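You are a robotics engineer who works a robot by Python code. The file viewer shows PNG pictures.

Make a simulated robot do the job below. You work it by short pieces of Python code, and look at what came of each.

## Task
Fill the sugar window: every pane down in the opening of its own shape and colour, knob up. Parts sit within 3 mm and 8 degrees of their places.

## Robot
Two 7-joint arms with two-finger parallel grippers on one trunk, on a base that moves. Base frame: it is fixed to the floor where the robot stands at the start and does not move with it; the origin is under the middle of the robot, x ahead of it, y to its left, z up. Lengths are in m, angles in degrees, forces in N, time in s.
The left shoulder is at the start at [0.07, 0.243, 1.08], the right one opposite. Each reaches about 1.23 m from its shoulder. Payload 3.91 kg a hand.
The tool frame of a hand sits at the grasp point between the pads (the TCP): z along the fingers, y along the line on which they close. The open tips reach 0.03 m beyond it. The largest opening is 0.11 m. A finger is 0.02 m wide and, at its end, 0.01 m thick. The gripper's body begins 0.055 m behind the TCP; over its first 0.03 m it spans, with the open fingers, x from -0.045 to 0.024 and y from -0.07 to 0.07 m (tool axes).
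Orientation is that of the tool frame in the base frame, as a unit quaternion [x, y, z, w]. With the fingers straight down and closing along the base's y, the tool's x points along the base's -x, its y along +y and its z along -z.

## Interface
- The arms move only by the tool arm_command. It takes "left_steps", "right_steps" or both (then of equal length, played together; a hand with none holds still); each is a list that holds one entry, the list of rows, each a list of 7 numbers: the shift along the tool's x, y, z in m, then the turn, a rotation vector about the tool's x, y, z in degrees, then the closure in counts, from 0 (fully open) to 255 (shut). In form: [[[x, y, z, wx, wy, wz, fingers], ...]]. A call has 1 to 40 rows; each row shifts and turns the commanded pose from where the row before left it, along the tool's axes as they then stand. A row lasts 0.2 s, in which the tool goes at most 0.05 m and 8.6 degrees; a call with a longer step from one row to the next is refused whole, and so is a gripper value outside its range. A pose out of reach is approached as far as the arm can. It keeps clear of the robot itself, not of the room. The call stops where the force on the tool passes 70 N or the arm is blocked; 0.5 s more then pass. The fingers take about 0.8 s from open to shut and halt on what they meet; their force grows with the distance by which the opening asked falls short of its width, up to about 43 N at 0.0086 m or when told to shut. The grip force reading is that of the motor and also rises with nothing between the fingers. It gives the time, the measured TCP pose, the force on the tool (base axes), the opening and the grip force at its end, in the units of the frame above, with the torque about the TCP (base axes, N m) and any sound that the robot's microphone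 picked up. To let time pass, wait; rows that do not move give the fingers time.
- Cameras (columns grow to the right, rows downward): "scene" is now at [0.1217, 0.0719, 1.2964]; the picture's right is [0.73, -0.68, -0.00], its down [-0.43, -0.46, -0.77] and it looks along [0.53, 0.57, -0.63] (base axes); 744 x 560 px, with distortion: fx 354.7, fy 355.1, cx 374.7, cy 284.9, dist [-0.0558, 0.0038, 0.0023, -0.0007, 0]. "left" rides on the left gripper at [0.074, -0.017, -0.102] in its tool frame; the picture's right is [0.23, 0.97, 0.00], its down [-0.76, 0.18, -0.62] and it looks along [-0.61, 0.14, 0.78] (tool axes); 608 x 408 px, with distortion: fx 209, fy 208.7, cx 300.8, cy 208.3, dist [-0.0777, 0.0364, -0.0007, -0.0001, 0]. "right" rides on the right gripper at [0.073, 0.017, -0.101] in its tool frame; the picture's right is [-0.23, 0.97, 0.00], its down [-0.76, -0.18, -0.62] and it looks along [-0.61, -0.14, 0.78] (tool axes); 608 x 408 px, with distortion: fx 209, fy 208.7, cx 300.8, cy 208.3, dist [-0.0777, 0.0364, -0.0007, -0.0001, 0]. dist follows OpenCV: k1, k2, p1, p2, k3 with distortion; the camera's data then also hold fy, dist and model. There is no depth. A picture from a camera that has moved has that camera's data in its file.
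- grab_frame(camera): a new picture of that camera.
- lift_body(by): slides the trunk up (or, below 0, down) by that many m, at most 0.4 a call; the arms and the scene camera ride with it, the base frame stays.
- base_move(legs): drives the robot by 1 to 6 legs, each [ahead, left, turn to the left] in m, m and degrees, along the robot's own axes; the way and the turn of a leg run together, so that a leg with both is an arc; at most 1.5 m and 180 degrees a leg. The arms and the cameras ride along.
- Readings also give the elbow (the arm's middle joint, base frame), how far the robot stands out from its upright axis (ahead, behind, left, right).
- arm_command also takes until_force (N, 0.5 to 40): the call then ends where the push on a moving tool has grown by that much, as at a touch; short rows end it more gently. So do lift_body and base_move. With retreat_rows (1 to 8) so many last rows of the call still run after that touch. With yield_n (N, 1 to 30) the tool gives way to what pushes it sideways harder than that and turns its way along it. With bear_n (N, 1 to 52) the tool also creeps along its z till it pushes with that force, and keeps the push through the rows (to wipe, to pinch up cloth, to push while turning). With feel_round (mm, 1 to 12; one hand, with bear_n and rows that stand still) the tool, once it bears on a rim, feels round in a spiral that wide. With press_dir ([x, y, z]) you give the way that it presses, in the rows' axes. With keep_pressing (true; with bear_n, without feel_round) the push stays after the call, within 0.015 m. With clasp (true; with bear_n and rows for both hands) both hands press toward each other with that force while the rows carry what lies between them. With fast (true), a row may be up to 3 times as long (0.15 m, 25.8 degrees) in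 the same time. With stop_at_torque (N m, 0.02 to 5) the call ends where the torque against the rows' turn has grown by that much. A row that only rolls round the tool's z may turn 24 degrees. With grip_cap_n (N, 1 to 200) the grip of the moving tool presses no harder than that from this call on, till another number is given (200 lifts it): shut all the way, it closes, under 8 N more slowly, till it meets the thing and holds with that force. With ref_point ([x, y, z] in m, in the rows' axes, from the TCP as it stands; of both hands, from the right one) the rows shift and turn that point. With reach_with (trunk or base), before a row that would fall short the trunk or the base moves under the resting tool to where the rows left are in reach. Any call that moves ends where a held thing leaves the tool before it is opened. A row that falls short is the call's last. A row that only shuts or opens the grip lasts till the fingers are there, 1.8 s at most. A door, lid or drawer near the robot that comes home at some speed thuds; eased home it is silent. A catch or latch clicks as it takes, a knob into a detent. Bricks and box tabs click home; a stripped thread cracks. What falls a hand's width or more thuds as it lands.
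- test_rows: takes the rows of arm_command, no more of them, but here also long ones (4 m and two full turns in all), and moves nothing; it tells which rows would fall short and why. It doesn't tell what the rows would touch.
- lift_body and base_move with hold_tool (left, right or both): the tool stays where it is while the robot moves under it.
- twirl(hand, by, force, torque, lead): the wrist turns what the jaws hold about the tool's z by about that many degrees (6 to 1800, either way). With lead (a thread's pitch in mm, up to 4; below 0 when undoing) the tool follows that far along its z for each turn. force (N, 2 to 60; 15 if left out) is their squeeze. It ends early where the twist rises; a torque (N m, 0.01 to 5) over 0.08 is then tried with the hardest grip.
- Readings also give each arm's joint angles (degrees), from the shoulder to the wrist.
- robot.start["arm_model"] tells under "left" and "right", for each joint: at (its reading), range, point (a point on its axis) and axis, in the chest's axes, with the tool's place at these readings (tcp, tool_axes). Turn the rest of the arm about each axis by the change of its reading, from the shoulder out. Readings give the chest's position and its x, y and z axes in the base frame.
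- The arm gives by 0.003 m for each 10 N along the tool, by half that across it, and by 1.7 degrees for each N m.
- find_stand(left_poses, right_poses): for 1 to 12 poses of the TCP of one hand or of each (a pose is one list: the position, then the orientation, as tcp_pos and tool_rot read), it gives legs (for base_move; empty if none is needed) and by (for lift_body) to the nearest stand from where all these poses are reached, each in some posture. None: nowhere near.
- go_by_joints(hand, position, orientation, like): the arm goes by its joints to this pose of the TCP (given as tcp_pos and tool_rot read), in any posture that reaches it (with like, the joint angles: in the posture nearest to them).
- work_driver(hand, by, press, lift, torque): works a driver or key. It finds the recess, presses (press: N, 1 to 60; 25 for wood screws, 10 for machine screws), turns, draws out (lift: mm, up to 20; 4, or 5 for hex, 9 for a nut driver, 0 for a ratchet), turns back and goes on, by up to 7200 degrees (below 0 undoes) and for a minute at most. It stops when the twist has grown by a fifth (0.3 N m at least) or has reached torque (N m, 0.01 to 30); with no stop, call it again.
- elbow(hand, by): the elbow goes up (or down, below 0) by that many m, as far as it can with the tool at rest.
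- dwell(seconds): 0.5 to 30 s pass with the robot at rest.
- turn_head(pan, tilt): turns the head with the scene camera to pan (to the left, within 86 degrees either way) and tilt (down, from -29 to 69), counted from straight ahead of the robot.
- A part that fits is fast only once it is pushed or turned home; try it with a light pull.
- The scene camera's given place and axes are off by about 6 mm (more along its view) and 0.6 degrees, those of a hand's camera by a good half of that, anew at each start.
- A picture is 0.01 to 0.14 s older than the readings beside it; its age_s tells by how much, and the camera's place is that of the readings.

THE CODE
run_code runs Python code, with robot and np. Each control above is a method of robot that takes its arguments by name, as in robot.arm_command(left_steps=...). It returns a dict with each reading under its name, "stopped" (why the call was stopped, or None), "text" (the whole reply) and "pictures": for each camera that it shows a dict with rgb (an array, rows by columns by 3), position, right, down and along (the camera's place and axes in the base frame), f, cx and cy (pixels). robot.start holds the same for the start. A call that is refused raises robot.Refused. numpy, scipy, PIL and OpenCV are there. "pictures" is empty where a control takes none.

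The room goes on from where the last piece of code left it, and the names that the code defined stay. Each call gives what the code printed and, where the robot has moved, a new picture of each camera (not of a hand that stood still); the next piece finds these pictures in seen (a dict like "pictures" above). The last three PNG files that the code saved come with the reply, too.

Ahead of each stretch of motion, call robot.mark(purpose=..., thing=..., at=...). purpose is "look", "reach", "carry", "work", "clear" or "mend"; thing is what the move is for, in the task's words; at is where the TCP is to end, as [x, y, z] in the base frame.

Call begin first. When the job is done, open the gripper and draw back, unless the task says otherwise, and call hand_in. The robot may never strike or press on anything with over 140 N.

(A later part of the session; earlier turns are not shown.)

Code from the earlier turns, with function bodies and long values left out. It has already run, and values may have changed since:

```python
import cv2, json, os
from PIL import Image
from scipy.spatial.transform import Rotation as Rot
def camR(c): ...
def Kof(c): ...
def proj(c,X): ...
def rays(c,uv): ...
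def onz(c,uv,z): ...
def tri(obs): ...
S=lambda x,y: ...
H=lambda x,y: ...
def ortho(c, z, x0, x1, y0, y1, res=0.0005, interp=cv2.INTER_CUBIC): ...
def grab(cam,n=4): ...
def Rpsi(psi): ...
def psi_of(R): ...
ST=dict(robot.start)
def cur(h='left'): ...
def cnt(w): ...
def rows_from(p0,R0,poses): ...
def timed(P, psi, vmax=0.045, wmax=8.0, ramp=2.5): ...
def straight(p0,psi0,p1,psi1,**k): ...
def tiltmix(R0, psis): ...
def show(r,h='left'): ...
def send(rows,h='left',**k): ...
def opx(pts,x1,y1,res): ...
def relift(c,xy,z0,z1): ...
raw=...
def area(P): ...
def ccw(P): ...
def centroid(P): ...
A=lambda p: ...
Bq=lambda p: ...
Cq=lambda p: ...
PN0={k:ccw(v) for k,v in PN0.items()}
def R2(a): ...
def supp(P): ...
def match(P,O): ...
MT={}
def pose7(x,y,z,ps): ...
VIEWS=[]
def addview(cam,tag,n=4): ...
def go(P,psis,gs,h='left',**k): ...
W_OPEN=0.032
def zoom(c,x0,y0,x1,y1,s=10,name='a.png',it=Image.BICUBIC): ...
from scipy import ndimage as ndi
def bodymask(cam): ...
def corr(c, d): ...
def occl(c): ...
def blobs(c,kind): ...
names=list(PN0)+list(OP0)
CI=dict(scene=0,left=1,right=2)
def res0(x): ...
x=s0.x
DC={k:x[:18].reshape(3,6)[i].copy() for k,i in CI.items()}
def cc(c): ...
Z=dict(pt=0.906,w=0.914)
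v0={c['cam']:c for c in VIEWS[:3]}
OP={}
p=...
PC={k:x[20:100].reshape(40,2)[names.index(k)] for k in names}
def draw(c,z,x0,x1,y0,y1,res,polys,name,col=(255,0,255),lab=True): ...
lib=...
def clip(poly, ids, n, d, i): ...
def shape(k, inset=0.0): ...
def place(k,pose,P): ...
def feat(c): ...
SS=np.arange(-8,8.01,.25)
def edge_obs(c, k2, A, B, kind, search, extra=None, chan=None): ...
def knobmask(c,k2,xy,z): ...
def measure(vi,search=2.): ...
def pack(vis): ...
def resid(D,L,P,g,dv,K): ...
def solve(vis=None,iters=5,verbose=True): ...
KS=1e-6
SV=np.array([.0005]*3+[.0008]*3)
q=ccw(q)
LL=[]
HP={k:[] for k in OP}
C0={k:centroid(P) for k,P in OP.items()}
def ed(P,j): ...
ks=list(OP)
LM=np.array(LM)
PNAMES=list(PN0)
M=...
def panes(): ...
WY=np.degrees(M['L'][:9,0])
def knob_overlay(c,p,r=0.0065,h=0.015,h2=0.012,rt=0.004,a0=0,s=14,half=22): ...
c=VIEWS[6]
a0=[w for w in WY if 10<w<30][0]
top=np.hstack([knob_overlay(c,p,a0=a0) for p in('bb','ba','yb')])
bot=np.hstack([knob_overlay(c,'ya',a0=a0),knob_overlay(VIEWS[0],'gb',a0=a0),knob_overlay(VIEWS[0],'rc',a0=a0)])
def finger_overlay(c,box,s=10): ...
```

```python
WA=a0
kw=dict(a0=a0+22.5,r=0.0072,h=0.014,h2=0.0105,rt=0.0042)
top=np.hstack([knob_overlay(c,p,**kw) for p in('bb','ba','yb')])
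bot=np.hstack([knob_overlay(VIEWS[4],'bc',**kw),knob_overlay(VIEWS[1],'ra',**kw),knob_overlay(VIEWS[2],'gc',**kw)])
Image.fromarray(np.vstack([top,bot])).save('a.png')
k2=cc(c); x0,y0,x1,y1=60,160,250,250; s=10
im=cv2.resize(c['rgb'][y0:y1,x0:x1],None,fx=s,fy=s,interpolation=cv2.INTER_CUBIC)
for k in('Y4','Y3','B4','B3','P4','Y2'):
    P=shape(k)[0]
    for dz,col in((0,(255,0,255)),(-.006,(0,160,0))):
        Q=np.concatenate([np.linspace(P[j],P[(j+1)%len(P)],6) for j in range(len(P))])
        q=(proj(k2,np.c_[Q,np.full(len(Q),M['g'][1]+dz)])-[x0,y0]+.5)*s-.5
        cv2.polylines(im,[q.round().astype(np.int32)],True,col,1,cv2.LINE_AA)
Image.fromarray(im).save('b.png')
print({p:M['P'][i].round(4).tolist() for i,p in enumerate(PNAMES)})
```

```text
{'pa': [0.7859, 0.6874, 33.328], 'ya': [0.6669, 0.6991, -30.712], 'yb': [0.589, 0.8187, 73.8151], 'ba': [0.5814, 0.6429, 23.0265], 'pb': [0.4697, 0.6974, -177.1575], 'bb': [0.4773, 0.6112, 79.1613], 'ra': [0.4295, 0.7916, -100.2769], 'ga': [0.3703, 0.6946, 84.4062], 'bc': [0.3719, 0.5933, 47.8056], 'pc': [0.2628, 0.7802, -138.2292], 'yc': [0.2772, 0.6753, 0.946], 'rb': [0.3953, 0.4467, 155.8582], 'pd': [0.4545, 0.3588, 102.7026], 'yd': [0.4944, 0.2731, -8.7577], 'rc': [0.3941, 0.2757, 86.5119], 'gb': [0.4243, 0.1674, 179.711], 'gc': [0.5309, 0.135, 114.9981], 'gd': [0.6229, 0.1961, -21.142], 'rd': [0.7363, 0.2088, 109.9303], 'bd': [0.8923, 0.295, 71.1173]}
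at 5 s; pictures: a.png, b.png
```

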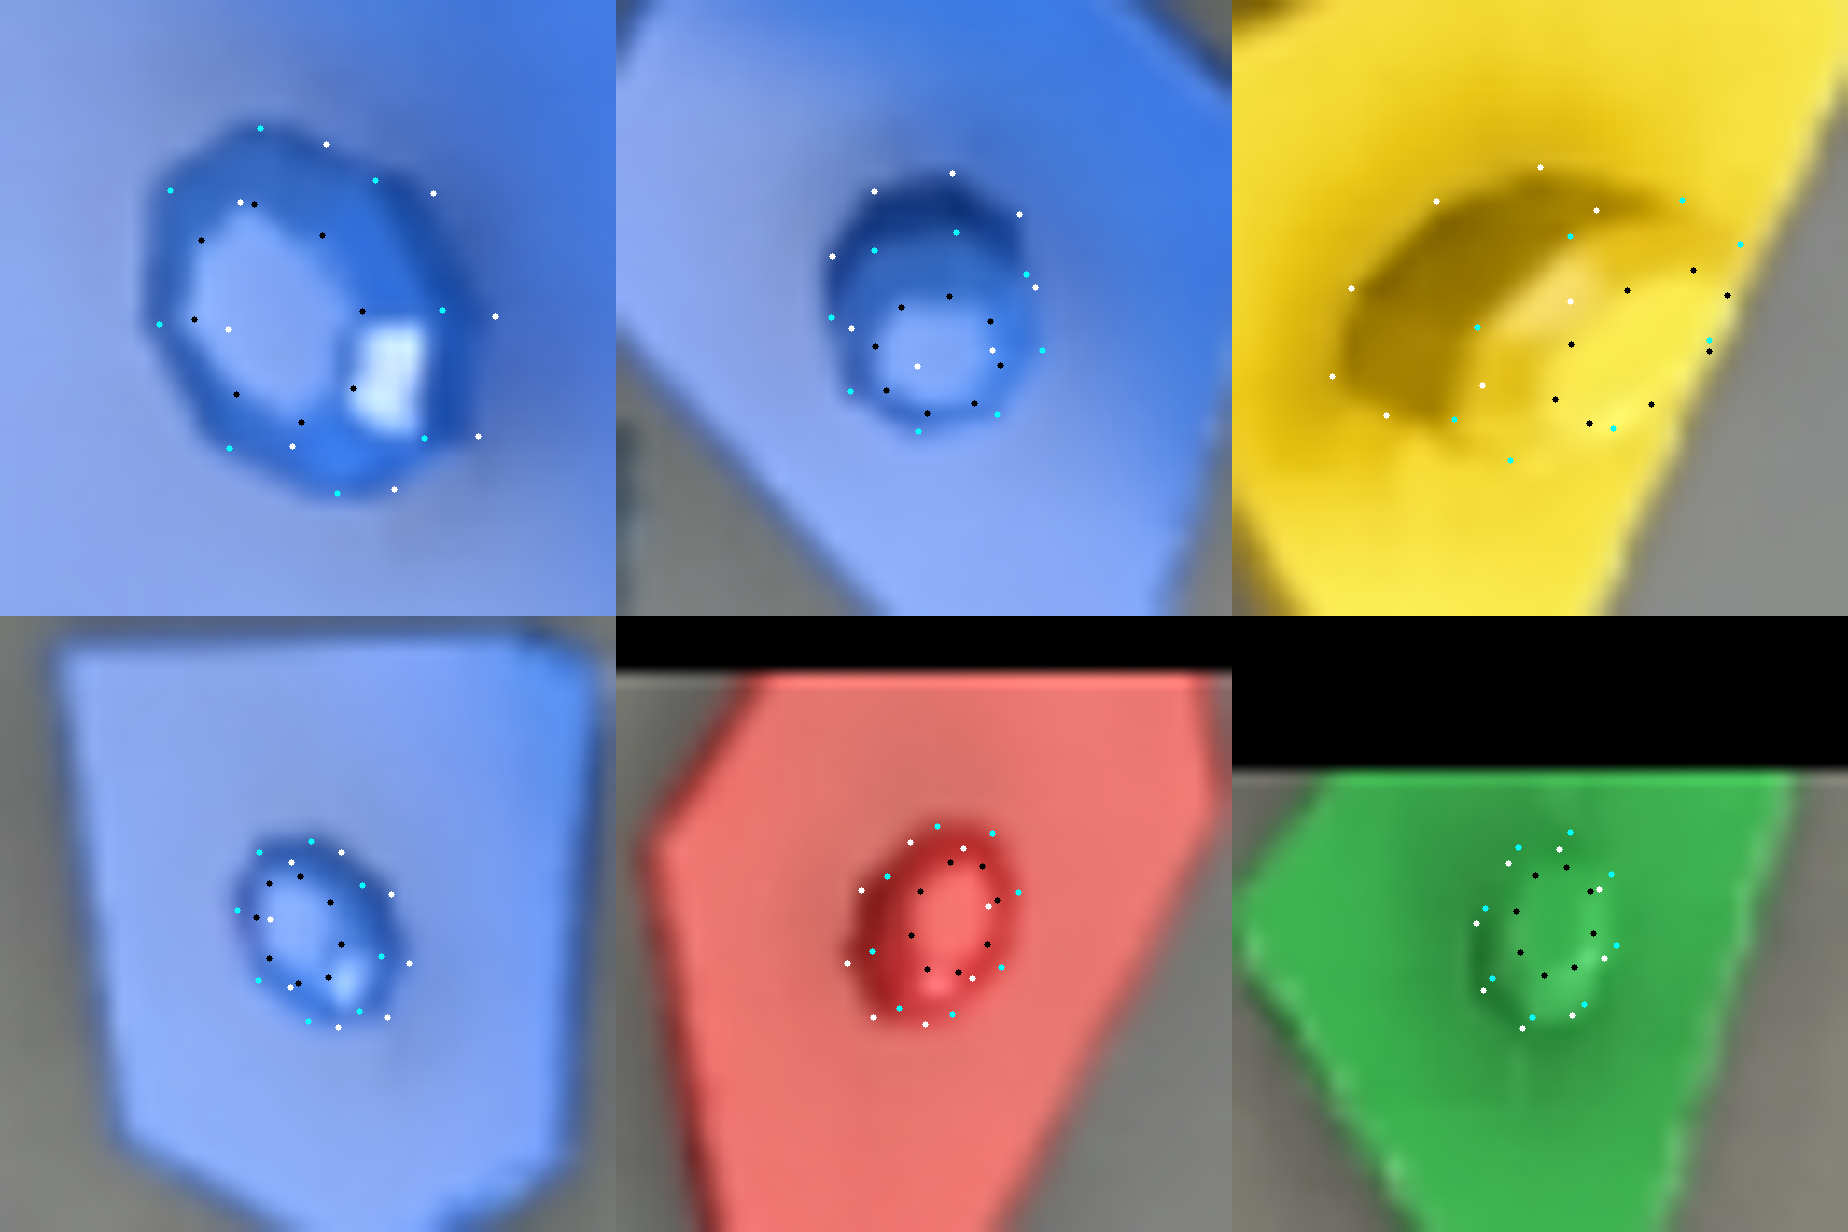

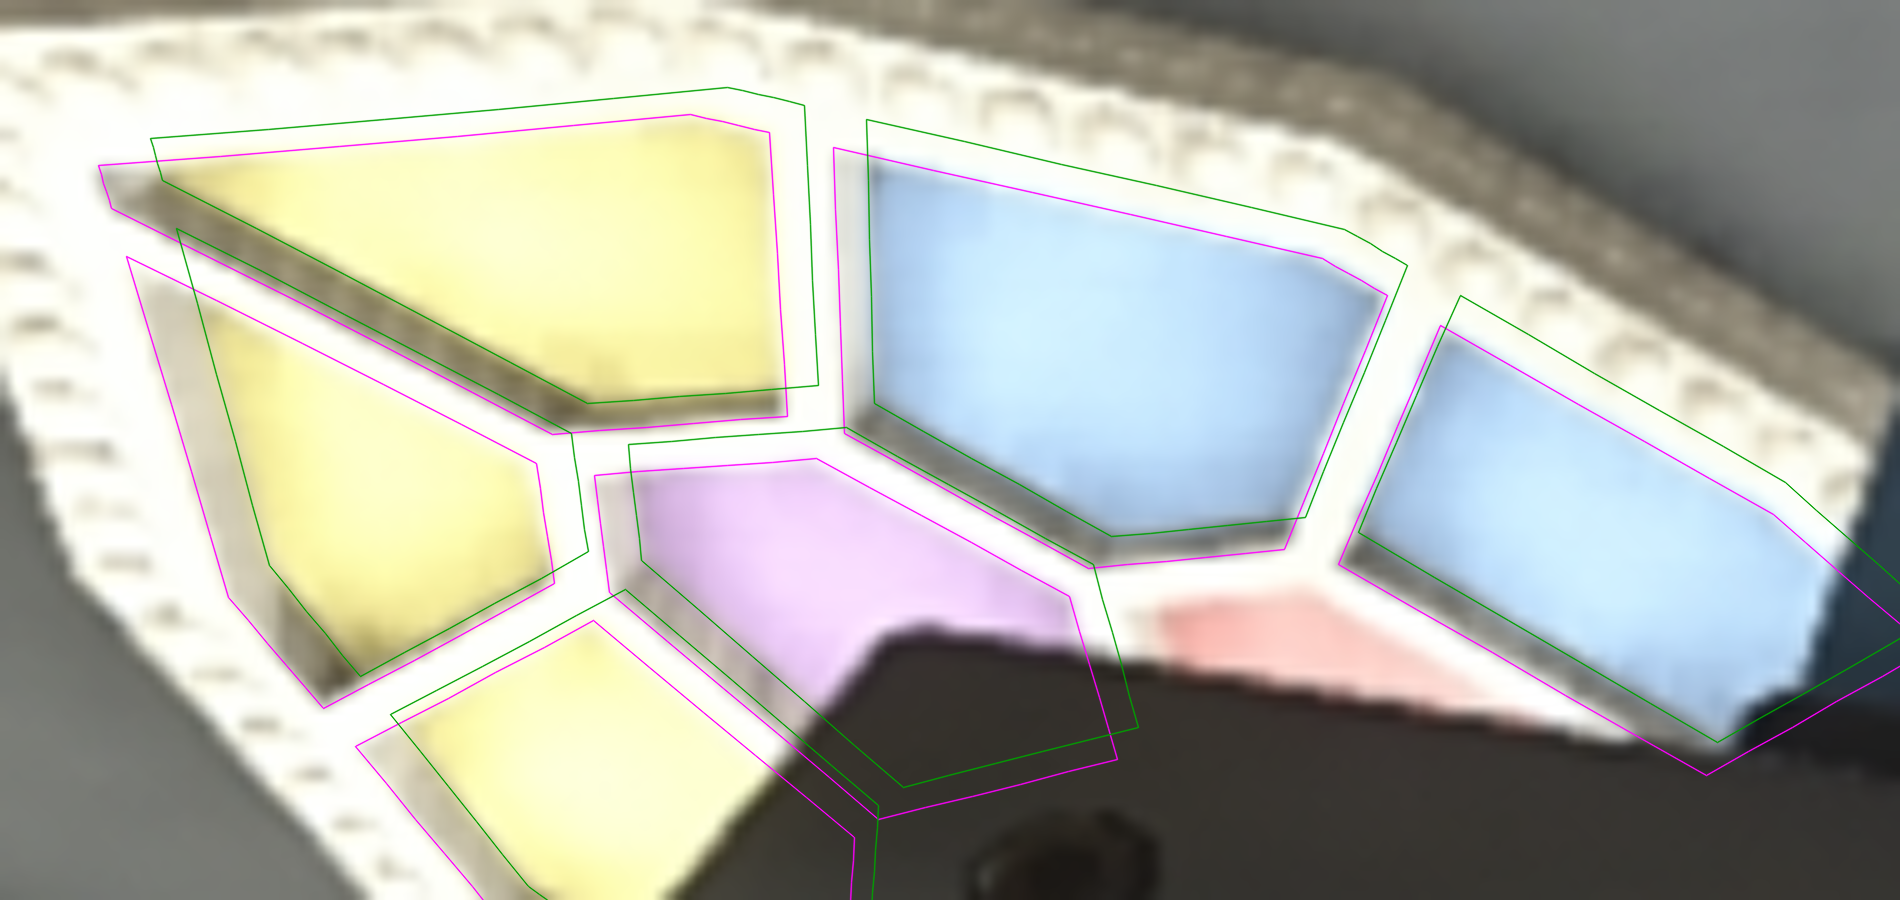

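```python
def knob(p): return centroid(panes()[p])
def smooth(s): s=np.clip(s,0,1); return s*s*(3-2*s)
def descend_path(p1,psi1,frac=0.7,h='left',**k):
    p0,R0=cur(h); a0=psi_of(R0); psi1=a0+(psi1-a0+180)%360-180
    s=np.linspace(0,1,200); u=smooth(s/frac)
    P=np.c_[p0[:2]+np.outer(u,p1[:2]-p0[:2]),p0[2]+s*(p1[2]-p0[2])]
    return timed(P,a0+u*(psi1-a0),**k)
i=PNAMES.index('ba'); psi=WA+M['P'][i,2]-90; tgt=np.r_[knob('ba'),0.957]; print(tgt,psi)
P,ps=descend_path(tgt,psi,1.0)
r=go(P,ps,cnt(W_OPEN))
c=addview('left','low_ba',4)
measure(len(VIEWS)-1,3); solve(verbose=2); measure(len(VIEWS)-1,1.5); solve(verbose=2)
print(knob('ba'),M['P'][i,2])
Image.fromarray(finger_overlay(c,(230,100,390,255))).save('a.png')
```

```text
[0.5801 0.6439 0.957 ] -48.76525965122657
t 6.2 stop None p [0.5793 0.6474 0.9561] psi -48.77 zax [0.0017 0.0036] F [0.5, 0.9, 0.4] open 0.0314 grip 0.2 q [-28.4, 112.7, 19.5, 98.3, 108.0, -76.6, -33.3]
zp,zw,lead,clear [905.699  913.4088   6.2243   1.2145] +- [1.7547 1.748  0.1814 0.1057] bias [ 0.19 -0.29 -0.36 -0.02 -0.19  0.03 -0.06 -0.1  -0.16]
left mount [-2.5   0.82  2.79  0.46 -0.87  4.62] +- [0.68 1.18 1.39 0.97 1.29 1.45] K [-0.  0.]
  6 left hover_ba 101 mad 0.16 dv [ 0.08 -0.13 -0.79  0.2   0.99  0.33]
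  7 left low_ba 68 mad 0.27 dv [-0.24  0.3   0.37 -0.21 -0.41 -0.52]
zp,zw,lead,clear [905.6725 913.4039   6.2328   1.1851] +- [1.7546 1.7478 0.1809 0.1042] bias [ 0.18 -0.29 -0.36 -0.04 -0.18  0.02 -0.08 -0.1  -0.15]
left mount [-2.35  0.89  2.87  0.36 -0.73  4.52] +- [0.68 1.18 1.38 0.95 1.29 1.45] K [-0.  0.]
  6 left hover_ba 101 mad 0.16 dv [ 0.13 -0.13 -0.8   0.26  0.97  0.31]
  7 left low_ba 63 mad 0.20 dv [-0.23  0.23  0.36 -0.24 -0.32 -0.44]
[0.5807 0.6446] 23.43364058443943
at 6 s; pictures: scene, left, a.png
```

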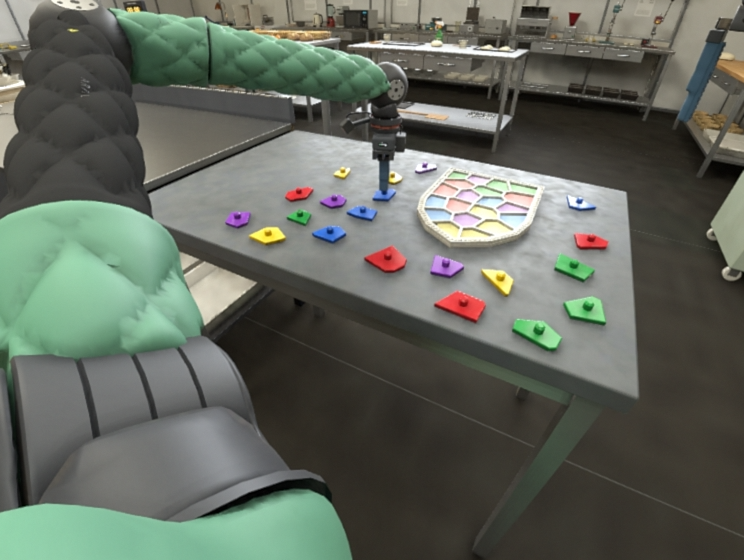

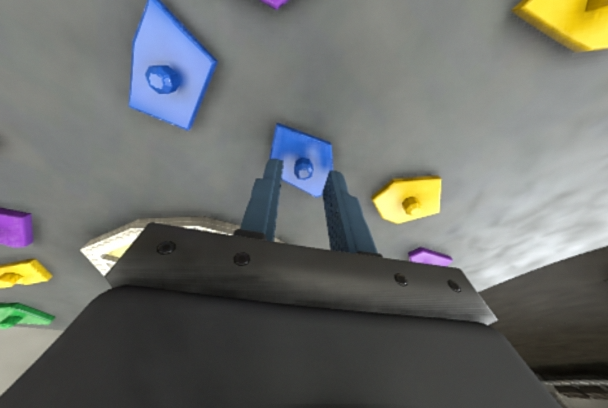

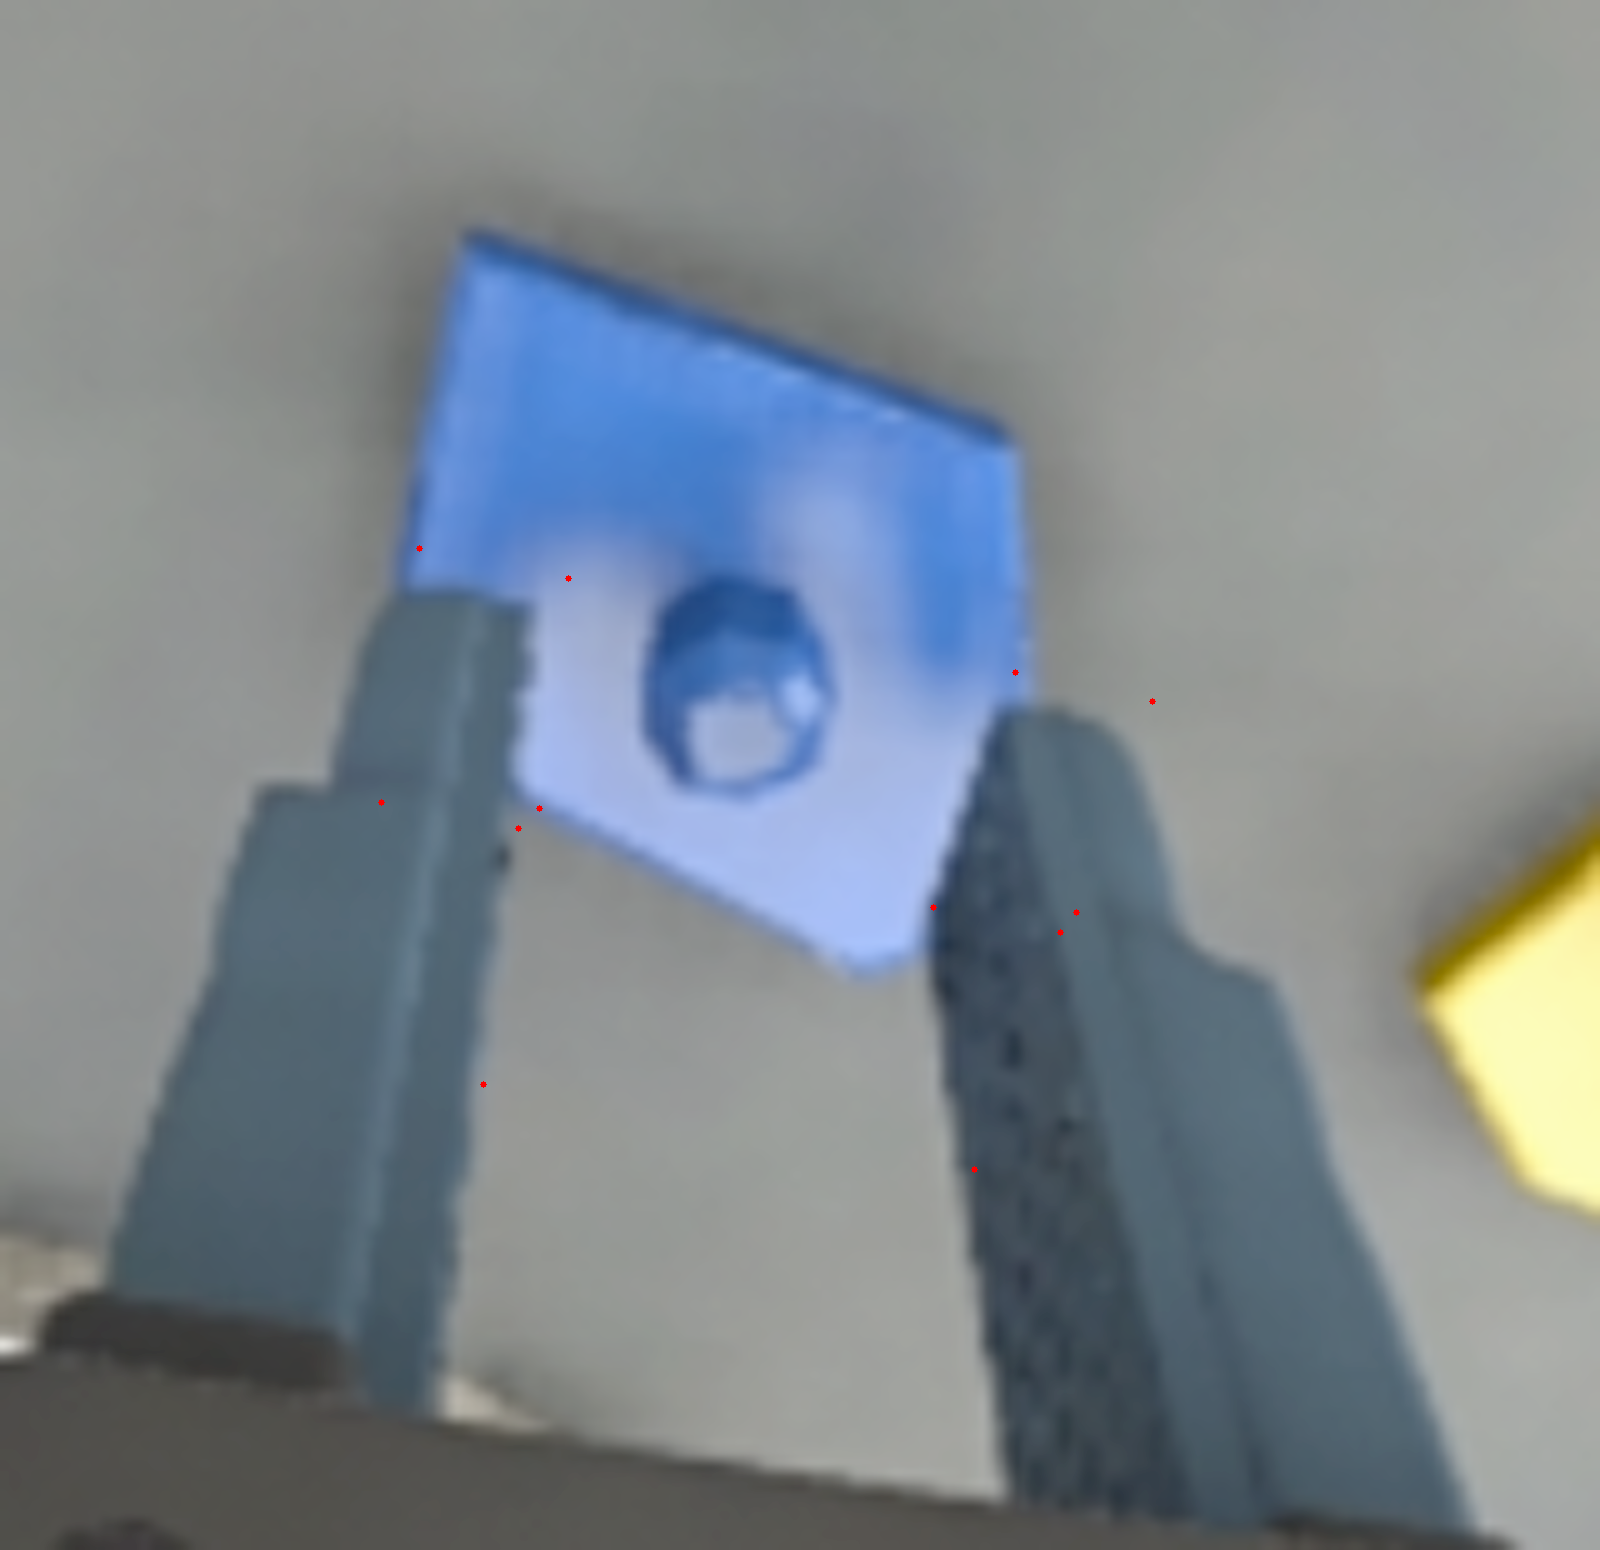

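```python
for c in VIEWS:
    if c['cam']=='left':
        print(c['tag'],c['tcp'],c['Rt'].T@(c['position']-c['tcp'])*1e3,(camR(c)@c['Rt']).ravel())
c=r['pictures']['left']; print('at reply',c['position'],c['along'],c['age_s'],'later',VIEWS[-1]['position'],VIEWS[-1]['along'])
p,R=cur(); print(R.T@(c['position']-p)*1e3,(camR(c)@R).ravel())
print(r['text'])
print(open('now.json').read()[:1500])
```

```text
start [0.5593 0.7254 1.2037] [  74.9     -17.9026 -101.2644] [ 0.2263  0.9741 -0.0023 -0.7625  0.1758 -0.6226 -0.606   0.1426  0.7825]
back [0.4424 0.7262 1.2047] [ 72.8   -18.1   -99.883] [ 0.2264  0.9741 -0.0046 -0.7622  0.1742 -0.6235 -0.6065  0.1446  0.7818]
hover_ba [0.574  0.6453 1.0006] [  74.5065  -17.6031 -101.5533] [ 0.2267  0.9739  0.0007 -0.7614  0.1778 -0.6234 -0.6073  0.1408  0.7819]
low_ba [0.5793 0.6474 0.9561] [  73.3601  -18.0624 -102.0455] [ 0.2256  0.9742  0.     -0.7629  0.1767 -0.6219 -0.606   0.1404  0.7831]
Traceback (most recent call last):
  File "code17", line 5, in <module>
    c=r['pictures']['left']; print('at reply',c['position'],c['along'],c['age_s'],'later',VIEWS[-1]['position'],VIEWS[-1]['along'])
      ~~~~~~~~~~~~~^^^^^^^^
KeyError: 'left'
at 6 s; pictures: none, as the robot has not moved
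```

```python
print(r['pictures'].keys()); print(r['text'])
print({k:(v['position'],v['along'],v.get('age_s')) for k,v in seen.items()})
for i in range(3):
    g=robot.grab_frame(camera='left'); c=g['pictures']['left']; print(c['position'],c['along'],c['right'],c['age_s'])
print(VIEWS[-1]['position'])
print([m for m in dir(robot) if not m.startswith('_')])
```

```text
dict_keys([])
clock: 6.2
left_tcp_pos: [0.5793, 0.6474, 0.9561]
left_tool_rot: [0.413, 0.911, 0.002, 0.0]
left_force: [0.5, 0.9, 0.4]
left_wrist_torque: [0.03, -0.01, -0.03]
left_opening: 0.0314
left_grip_force: 0.2
left_joint angles: [-28.4, 112.7, 19.5, 98.3, 108.0, -76.6, -33.3]
left_elbow: [0.087, 0.7371, 1.256]
right_tcp_pos: [0.5227, 0.0699, 1.2255]
right_tool_rot: [0.0, 1.0, 0.0, -0.001]
right_force: [0.1, 0.3, -0.8]
right_wrist_torque: [0.01, 0.01, 0.01]
right_opening: 0.1099
right_grip_force: 0.0
right_joint angles: [101.3, 18.5, -65.0, 100.8, -73.0, 115.2, -91.5]
right_elbow: [0.4666, -0.3824, 1.1978]
left joints allow a turn about the tool's z of: [140.0, -230.0]
trunk travel left (down, up): [-0.525, 0.415]
robot x, y, heading: [-0.1153, 0.0023, -0.3]
stands out: [0.754, 0.27, 0.831, 0.462]
chest position: [-0.1058, 0.0046, 1.0793]
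chest axes: [[1.0, 0.0008, -0.0088], [-0.0009, 1.0, -0.0043], [0.0088, 0.0043, 1.0]]
head pan, tilt: [46.9, 38.8]
{'scene': (array([0.0067, 0.072 , 1.2963]), array([ 0.5266,  0.5671, -0.6333]), 0.034), 'right': (array([0.4479, 0.0861, 1.3262]), array([ 0.6058, -0.1431, -0.7826]), 0.043), 'left': (array([0.5172, 0.6903, 1.0582]), array([ 0.5062, -0.3604, -0.7836]), 0.024)}
[0.5172 0.6903 1.0582] [ 0.5062 -0.3604 -0.7836] [0.584  0.8117 0.0039] 0.024
[0.5172 0.6903 1.0582] [ 0.5062 -0.3604 -0.7836] [0.584  0.8117 0.0039] 0.024
[0.5172 0.6903 1.0582] [ 0.5062 -0.3604 -0.7836] [0.584  0.8117 0.0039] 0.024
[0.5172 0.6903 1.0582]
['Refused', 'start']
at 6 s; pictures: none, as the robot has not moved
```

```python
LV=[c for c in VIEWS if c['cam']=='left']
def orth(A): u,_,v=np.linalg.svd(A); return u@v
MR=orth(np.mean([camR(c)@c['Rt'] for c in LV],0)); MP=np.array([0.074,-0.0175,-0.1016])
def tool_from_cam(c,vis=True):
    k=corr(c,c['dv']) if vis and 'dv' in c else c
    R=orth(camR(k).T@MR); return k['position']-R@MP,R
for c in LV:
    a,Ra=tool_from_cam(c,False); b,Rb=tool_from_cam(c)
    print(c['tag'],c['tcp'],a,b,'%.2f %.2f %.2f'%(psi_of(c['Rt']),psi_of(Ra),psi_of(Rb)),Rb[:2,2])
print([ (c['tag'],c['position']) for c in VIEWS if c['cam']!='left'])
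b,Rb=tool_from_cam(LV[-1]); print('knob in tool',Rb.T@(np.r_[knob('ba'),M['g'][0]]-b)*1e3)
```

```text
start [0.5593 0.7254 1.2037] [0.5583 0.7251 1.2033] [0.5592 0.725  1.2027] -0.00 0.00 -0.03 [-0.0003 -0.0014]
back [0.4424 0.7262 1.2047] [0.4436 0.7259 1.203 ] [0.4431 0.726  1.2032] 0.00 0.01 0.00 [-0.002  -0.0012]
hover_ba [0.574  0.6453 1.0006] [0.5735 0.6453 1.0006] [0.573  0.6457 1.0011] -29.80 -29.77 -29.75 [ 0.002  -0.0019]
low_ba [0.5793 0.6474 0.9561] [0.5791 0.6464 0.9565] [0.5793 0.646  0.9563] -48.77 -48.81 -48.80 [-0.0003  0.0025]
[('start', array([0.1217, 0.0719, 1.2964])), ('start', array([0.5646, 0.086 , 1.3261])), ('back', array([0.0052, 0.0722, 1.2964])), ('back', array([0.4487, 0.0886, 1.3274]))]
knob in tool [-2.0929  0.0412 50.6507]
at 6 s; pictures: none, as the robot has not moved
```

```python
def fuse(c):
    if c.get('fused') or c['cam']!='left': return
    c['raw']=(c['position'].copy(),camR(c),c['tcp'].copy(),c['Rt'].copy())
    a,Ra=tool_from_cam(c,False); R=orth(Ra+c['Rt']); p=(a+c['tcp'])/2
    c['tcp'],c['Rt']=p,R; c['position']=p+R@MP; c['right'],c['down'],c['along']=MR@R.T; c['fused']=True
    c['sv']=np.array([.00065]*3+[.0012]*3)
    for k in('V','oc','oc2'): c.pop(k,None)
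for c in VIEWS: fuse(c)
SV=np.array([.001]*3+[.0015]*3)
solve(verbose=False); [measure(i,1.5) for i in range(len(VIEWS))]; solve()
def true_tool(c):
    # TCP pose from the picture: fitted camera pose, less the fitted mount
    k=corr(c,c['dv']); R=orth(camR(k).T@MR); return k['position']-R@MP,R
for c in LV: b,Rb=true_tool(c); print(c['tag'],b,'%.2f'%psi_of(Rb),Rb[:2,2])
print('knob in tool',Rb.T@(np.r_[knob('ba'),M['g'][0]]-b)*1e3)
Image.fromarray(finger_overlay(LV[-1],(230,100,390,255))).save('a.png')
Image.fromarray(finger_overlay(LV[1],(150,135,450,265),6)).save('c.png')
```

```text
zp,zw,lead,clear [905.4348 913.2004   6.2825   1.1572] +- [1.8106 1.8024 0.1811 0.1044] bias [ 0.18 -0.27 -0.37 -0.04 -0.18  0.04 -0.08 -0.07 -0.16]
left mount [-2.32  0.83  2.89  0.47 -0.    3.74] +- [0.8  1.24 1.42 1.09 1.42 1.6 ] K [-0. -0.]
  0 scene start 257 mad 0.21 dv [-0.06  0.17  0.38 -0.28  0.17 -0.03]
  1 left start 233 mad 0.13 dv [-0.06  0.22  0.75  0.5  -0.43  0.69]
  2 right start 221 mad 0.15 dv [ 0.45  0.27 -0.99  0.9   0.81  0.1 ]
  3 scene back 225 mad 0.23 dv [ 0.15  0.03  0.06 -0.04  0.03  0.08]
  4 left back 180 mad 0.14 dv [ 0.14 -0.27  0.24 -0.12  0.56  0.63]
  5 right back 229 mad 0.17 dv [-0.73  0.12  0.39 -1.07 -0.24 -0.28]
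  6 left hover_ba 101 mad 0.15 dv [ 0.21 -0.26 -1.07 -0.1   0.82 -0.35]
  7 left low_ba 66 mad 0.16 dv [-0.45  0.37  0.29 -0.24 -0.95 -0.64]
start [0.5594 0.7253 1.203 ] -0.05 [-0.0008 -0.0017]
back [0.4429 0.7263 1.2035] -0.01 [-0.002  -0.0016]
hover_ba [0.573  0.6458 1.0013] -29.74 [ 0.0022 -0.0013]
low_ba [0.5793 0.6462 0.9563] -48.80 [0.0003 0.0023]
knob in tool [-2.079   0.2293 50.8625]
at 6 s; pictures: a.png, c.png
```

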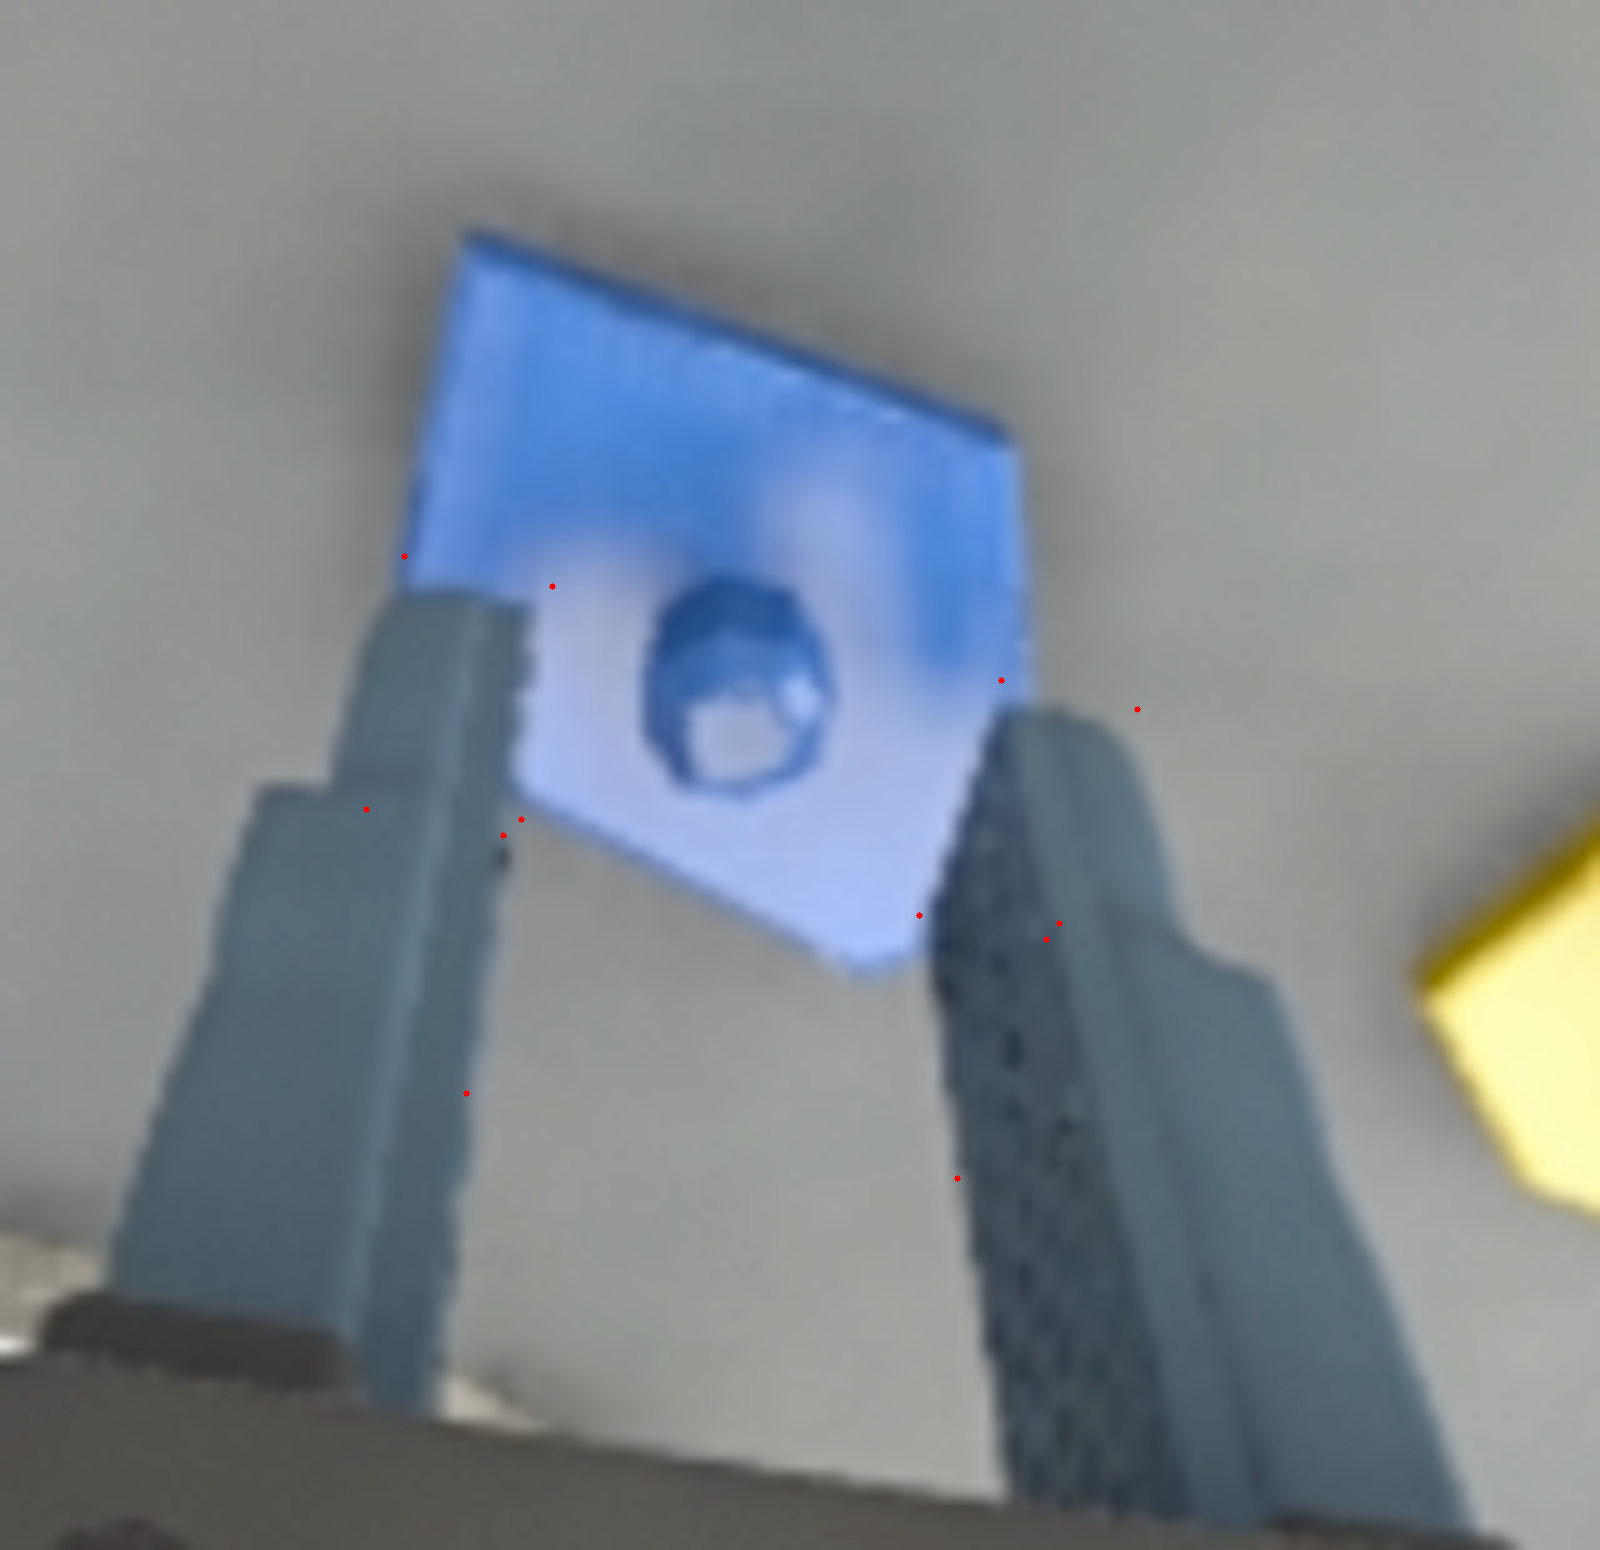

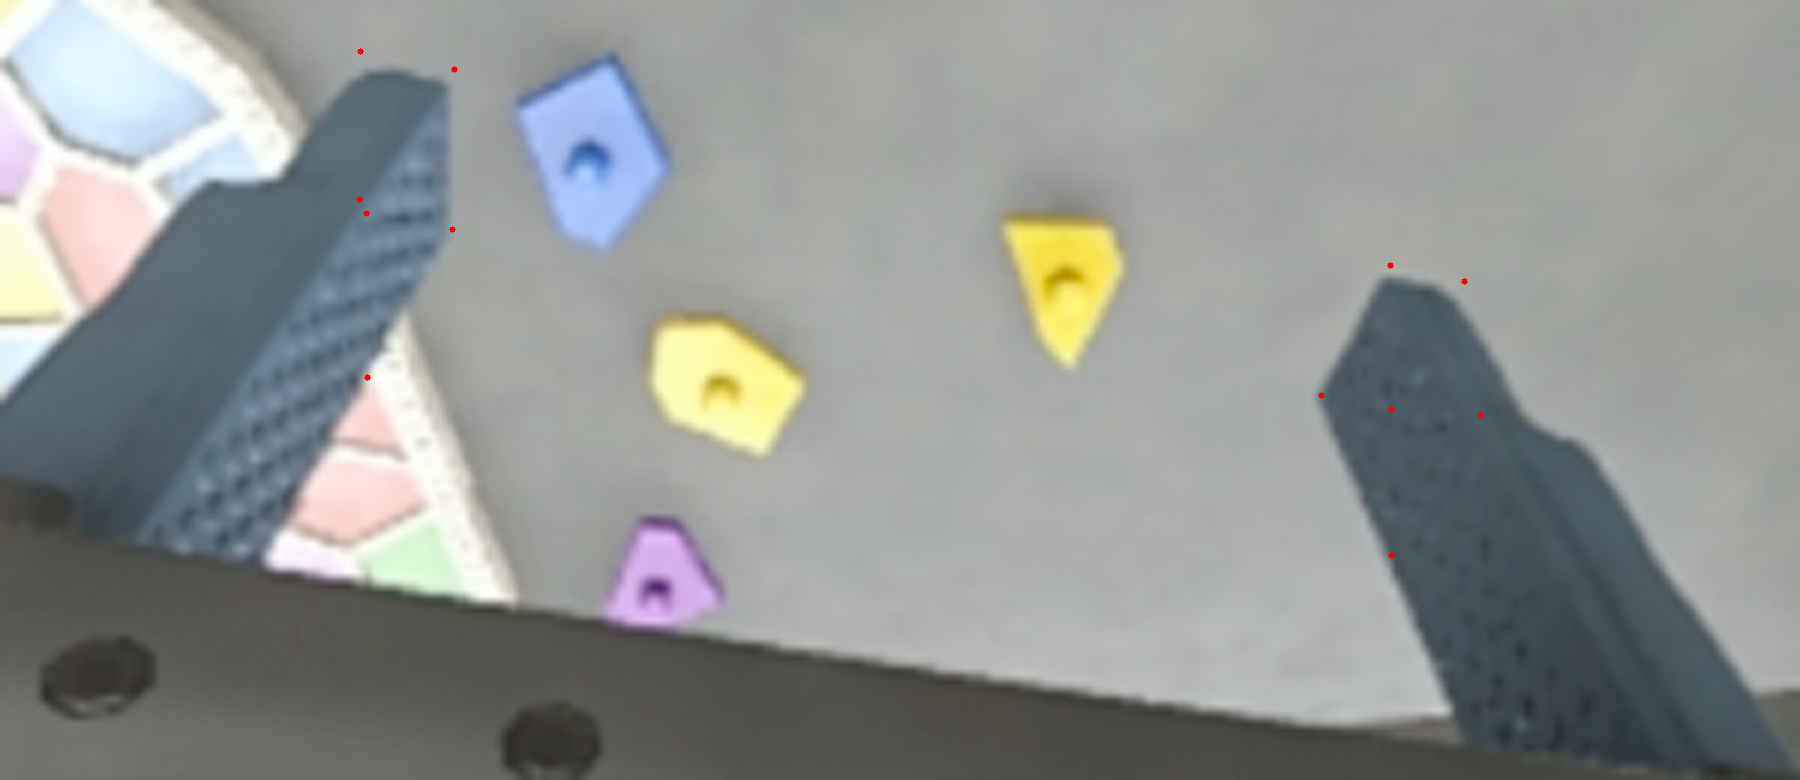

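```python
CUR={}
def cur(h='left'):
    if h in CUR: return CUR[h]
    return np.array(ST[h+'_tcp_pos'],float),Rot.from_quat(ST[h+'_tool_rot']).as_matrix()
_send=send
def send(rows,h='left',**k):
    CUR.clear(); return _send(rows,h,**k)
GONE=[];PLACED=[]
def look(tag,n=3,held=None,fit=True,verbose=1):
    CUR.clear(); c=addview('left',tag,n); fuse(c); c['gone']=tuple(GONE); c['placed']=tuple(PLACED); vi=len(VIEWS)-1
    if held is not None: c['held']=held(c)
    if fit:
        measure(vi,3.5); solve(iters=4,verbose=False); measure(vi,1.5); solve(iters=3,verbose=False)
        D=M['D']; I=D['vi']==vi
        if I.sum(): print(' view',vi,tag,'n',I.sum(),'mad %.2f'%(1.48*np.median(abs(M['r'][I]))),'dv',(c['dv']*1e3).round(1))
    else: c['dv']=np.zeros(6)
    CUR['left']=true_tool(c); p,R=CUR['left']; print(' true',p,'psi %.2f'%psi_of(R),'zax',R[:2,2]); return c
CUR['left']=true_tool(VIEWS[-1])
psi=WA+M['P'][PNAMES.index('ba'),2]-90; tgt=np.r_[knob('ba'),M['g'][0]+0.031]; p0,R0=cur()
fr=np.array([.25,.5,.7,.82,.9,.96,1.]); u=np.array([.5,1,1,1,1,1,1])
P=np.c_[p0[:2]+np.outer(u,tgt[:2]-p0[:2]),p0[2]+fr*(tgt[2]-p0[2])]; print(tgt,psi)
r=go(P,psi_of(R0)+u*(psi-psi_of(R0)),cnt(W_OPEN),until_force=3)
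GONE.append('ba')
c=look('at_ba')
Image.fromarray(finger_overlay(c,(230,110,390,255))).save('a.png')
```

```text
[0.5808 0.6449 0.9364] -48.227419149016775
t 7.8 stop None p [0.5826 0.6437 0.9375] psi -48.26 zax [-0.0018  0.0008] F [-0.2, 1.0, 2.0] open 0.0314 grip 0.3 q [-30.3, 113.0, 19.5, 98.3, 107.8, -74.8, -32.5]
 view 8 at_ba n 41 mad 0.14 dv [-0.1 -0.1 -0.5  0.2  0.8  0.5]
 true [0.5819 0.6438 0.9375] psi -48.28 zax [-0.0025  0.0014]
at 8 s; pictures: scene, left, a.png
```

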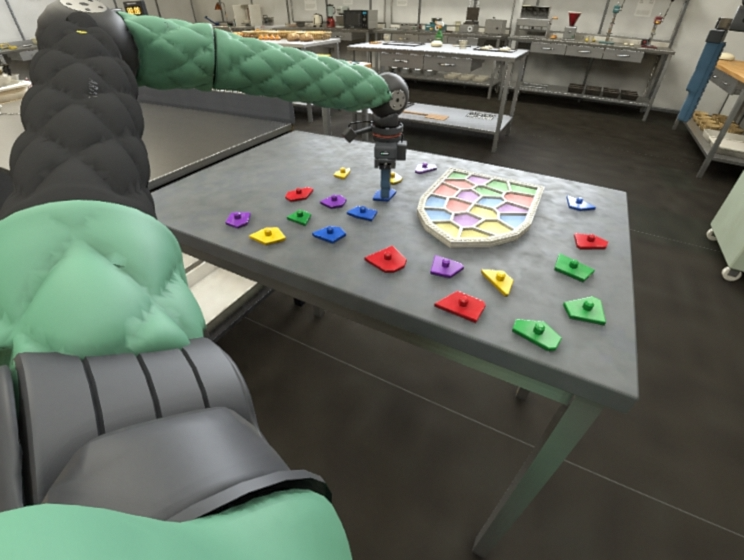

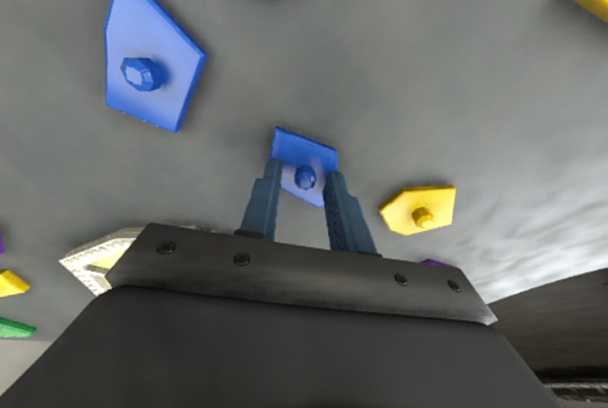

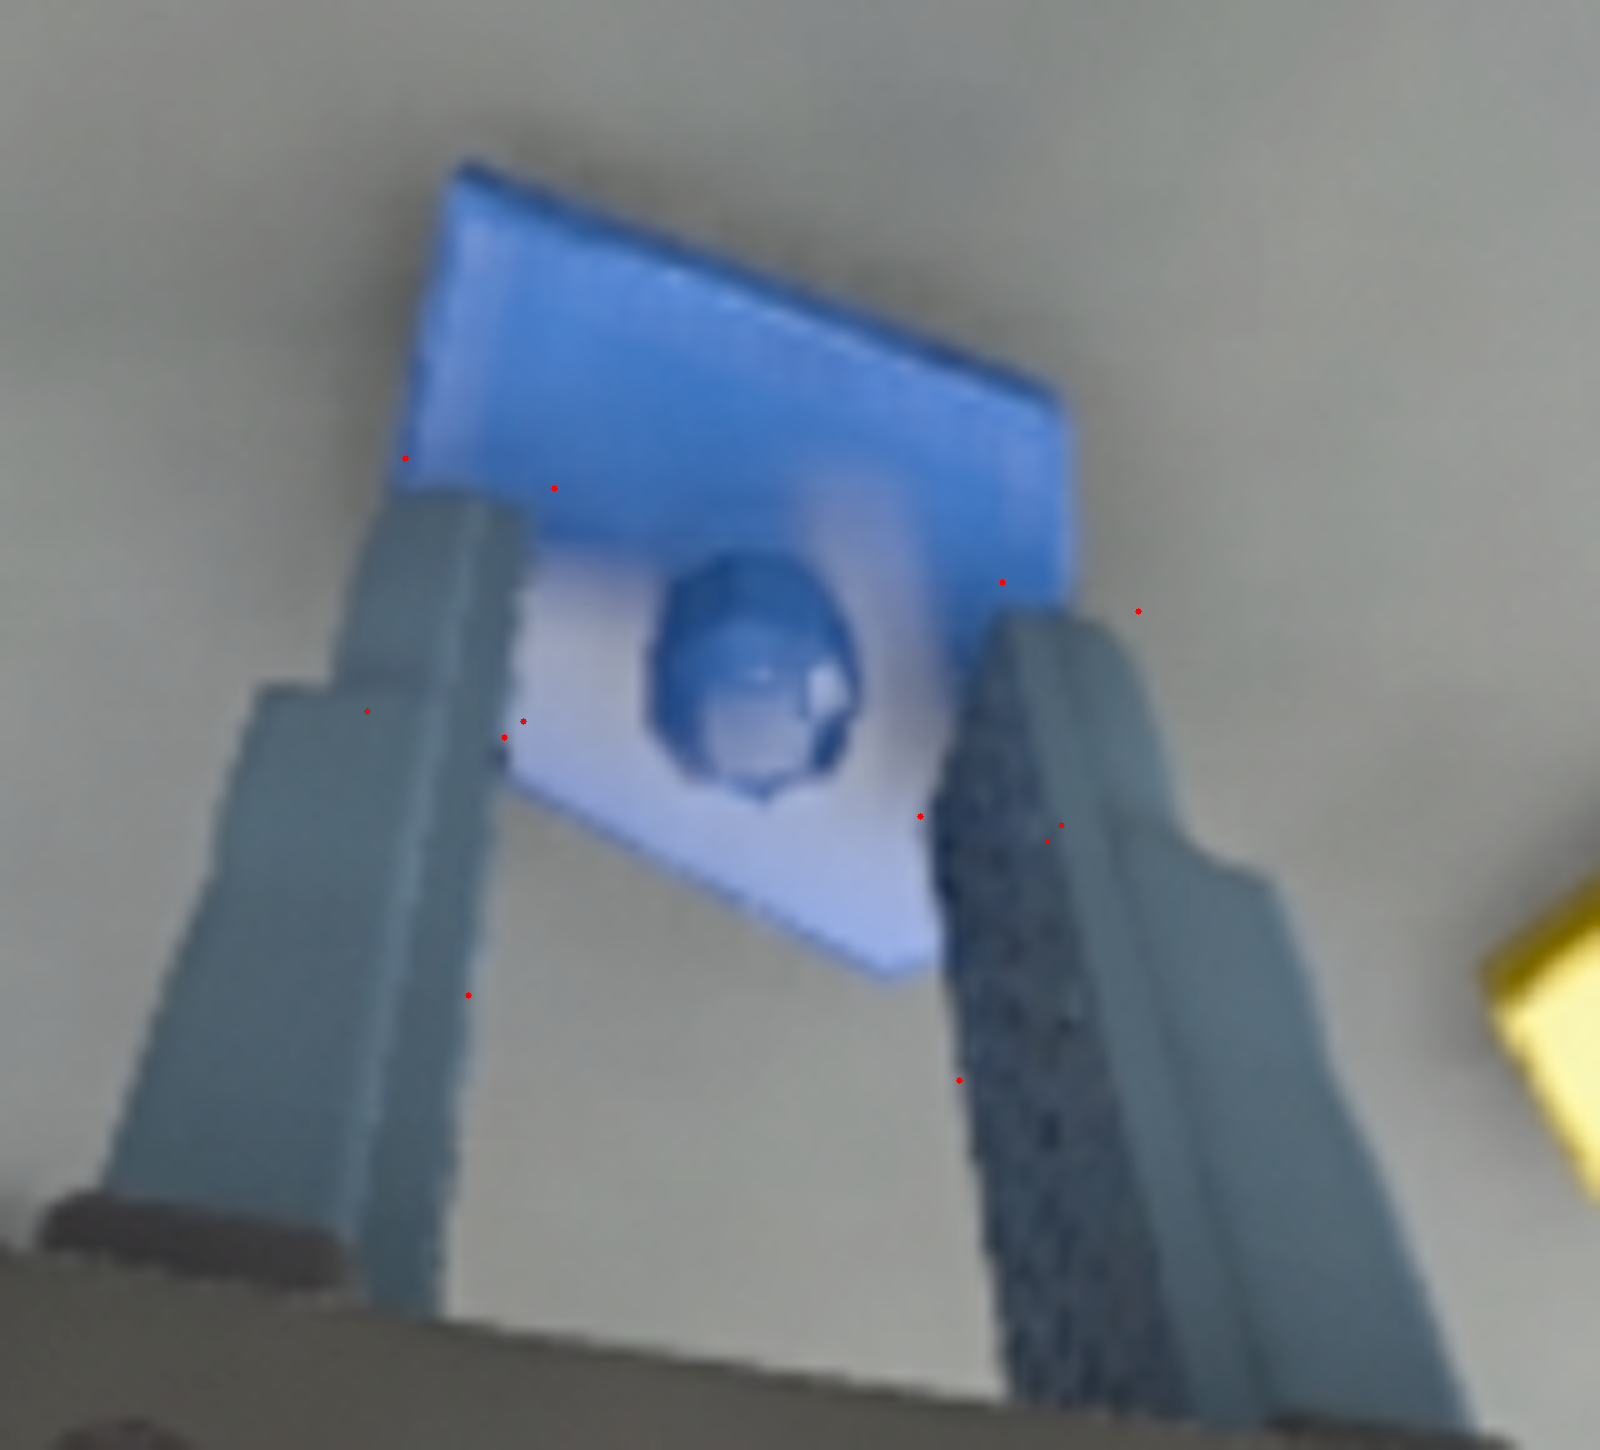

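```python
r=robot.dwell(seconds=0.5); print(r['text'][:700])
```

```text
clock: 8.3
left_tcp_pos: [0.5827, 0.6437, 0.9375]
left_tool_rot: [0.409, 0.913, 0.0, -0.001]
left_force: [-1.5, -0.2, 1.7]
left_mean force: [-0.98, -0.07, 2.28]
left_wrist_torque: [-0.05, 0.01, 0.0]
left_opening: 0.0314
left_grip_force: 0.2
left_joint angles: [-30.3, 113.0, 19.5, 98.3, 107.8, -74.8, -32.6]
left_elbow: [0.0951, 0.7383, 1.2516]
right_tcp_pos: [0.5227, 0.0697, 1.2255]
right_tool_rot: [0.0, 1.0, 0.0, -0.001]
right_force: [0.2, 0.6, 0.1]
right_mean force: [-0.05, 0.09, 0.04]
right_wrist_torque: [-0.01, -0.01, -0.02]
right_opening: 0.1099
right_grip_force: 0.0
right_joint angles: [101.3, 18.5, -65.0, 100.8, -73.0, 115.2, -91.5]
right_elbow: [0.4653, -0.3818, 1.1994]
trunk travel l
at 8 s; pictures: scene
```

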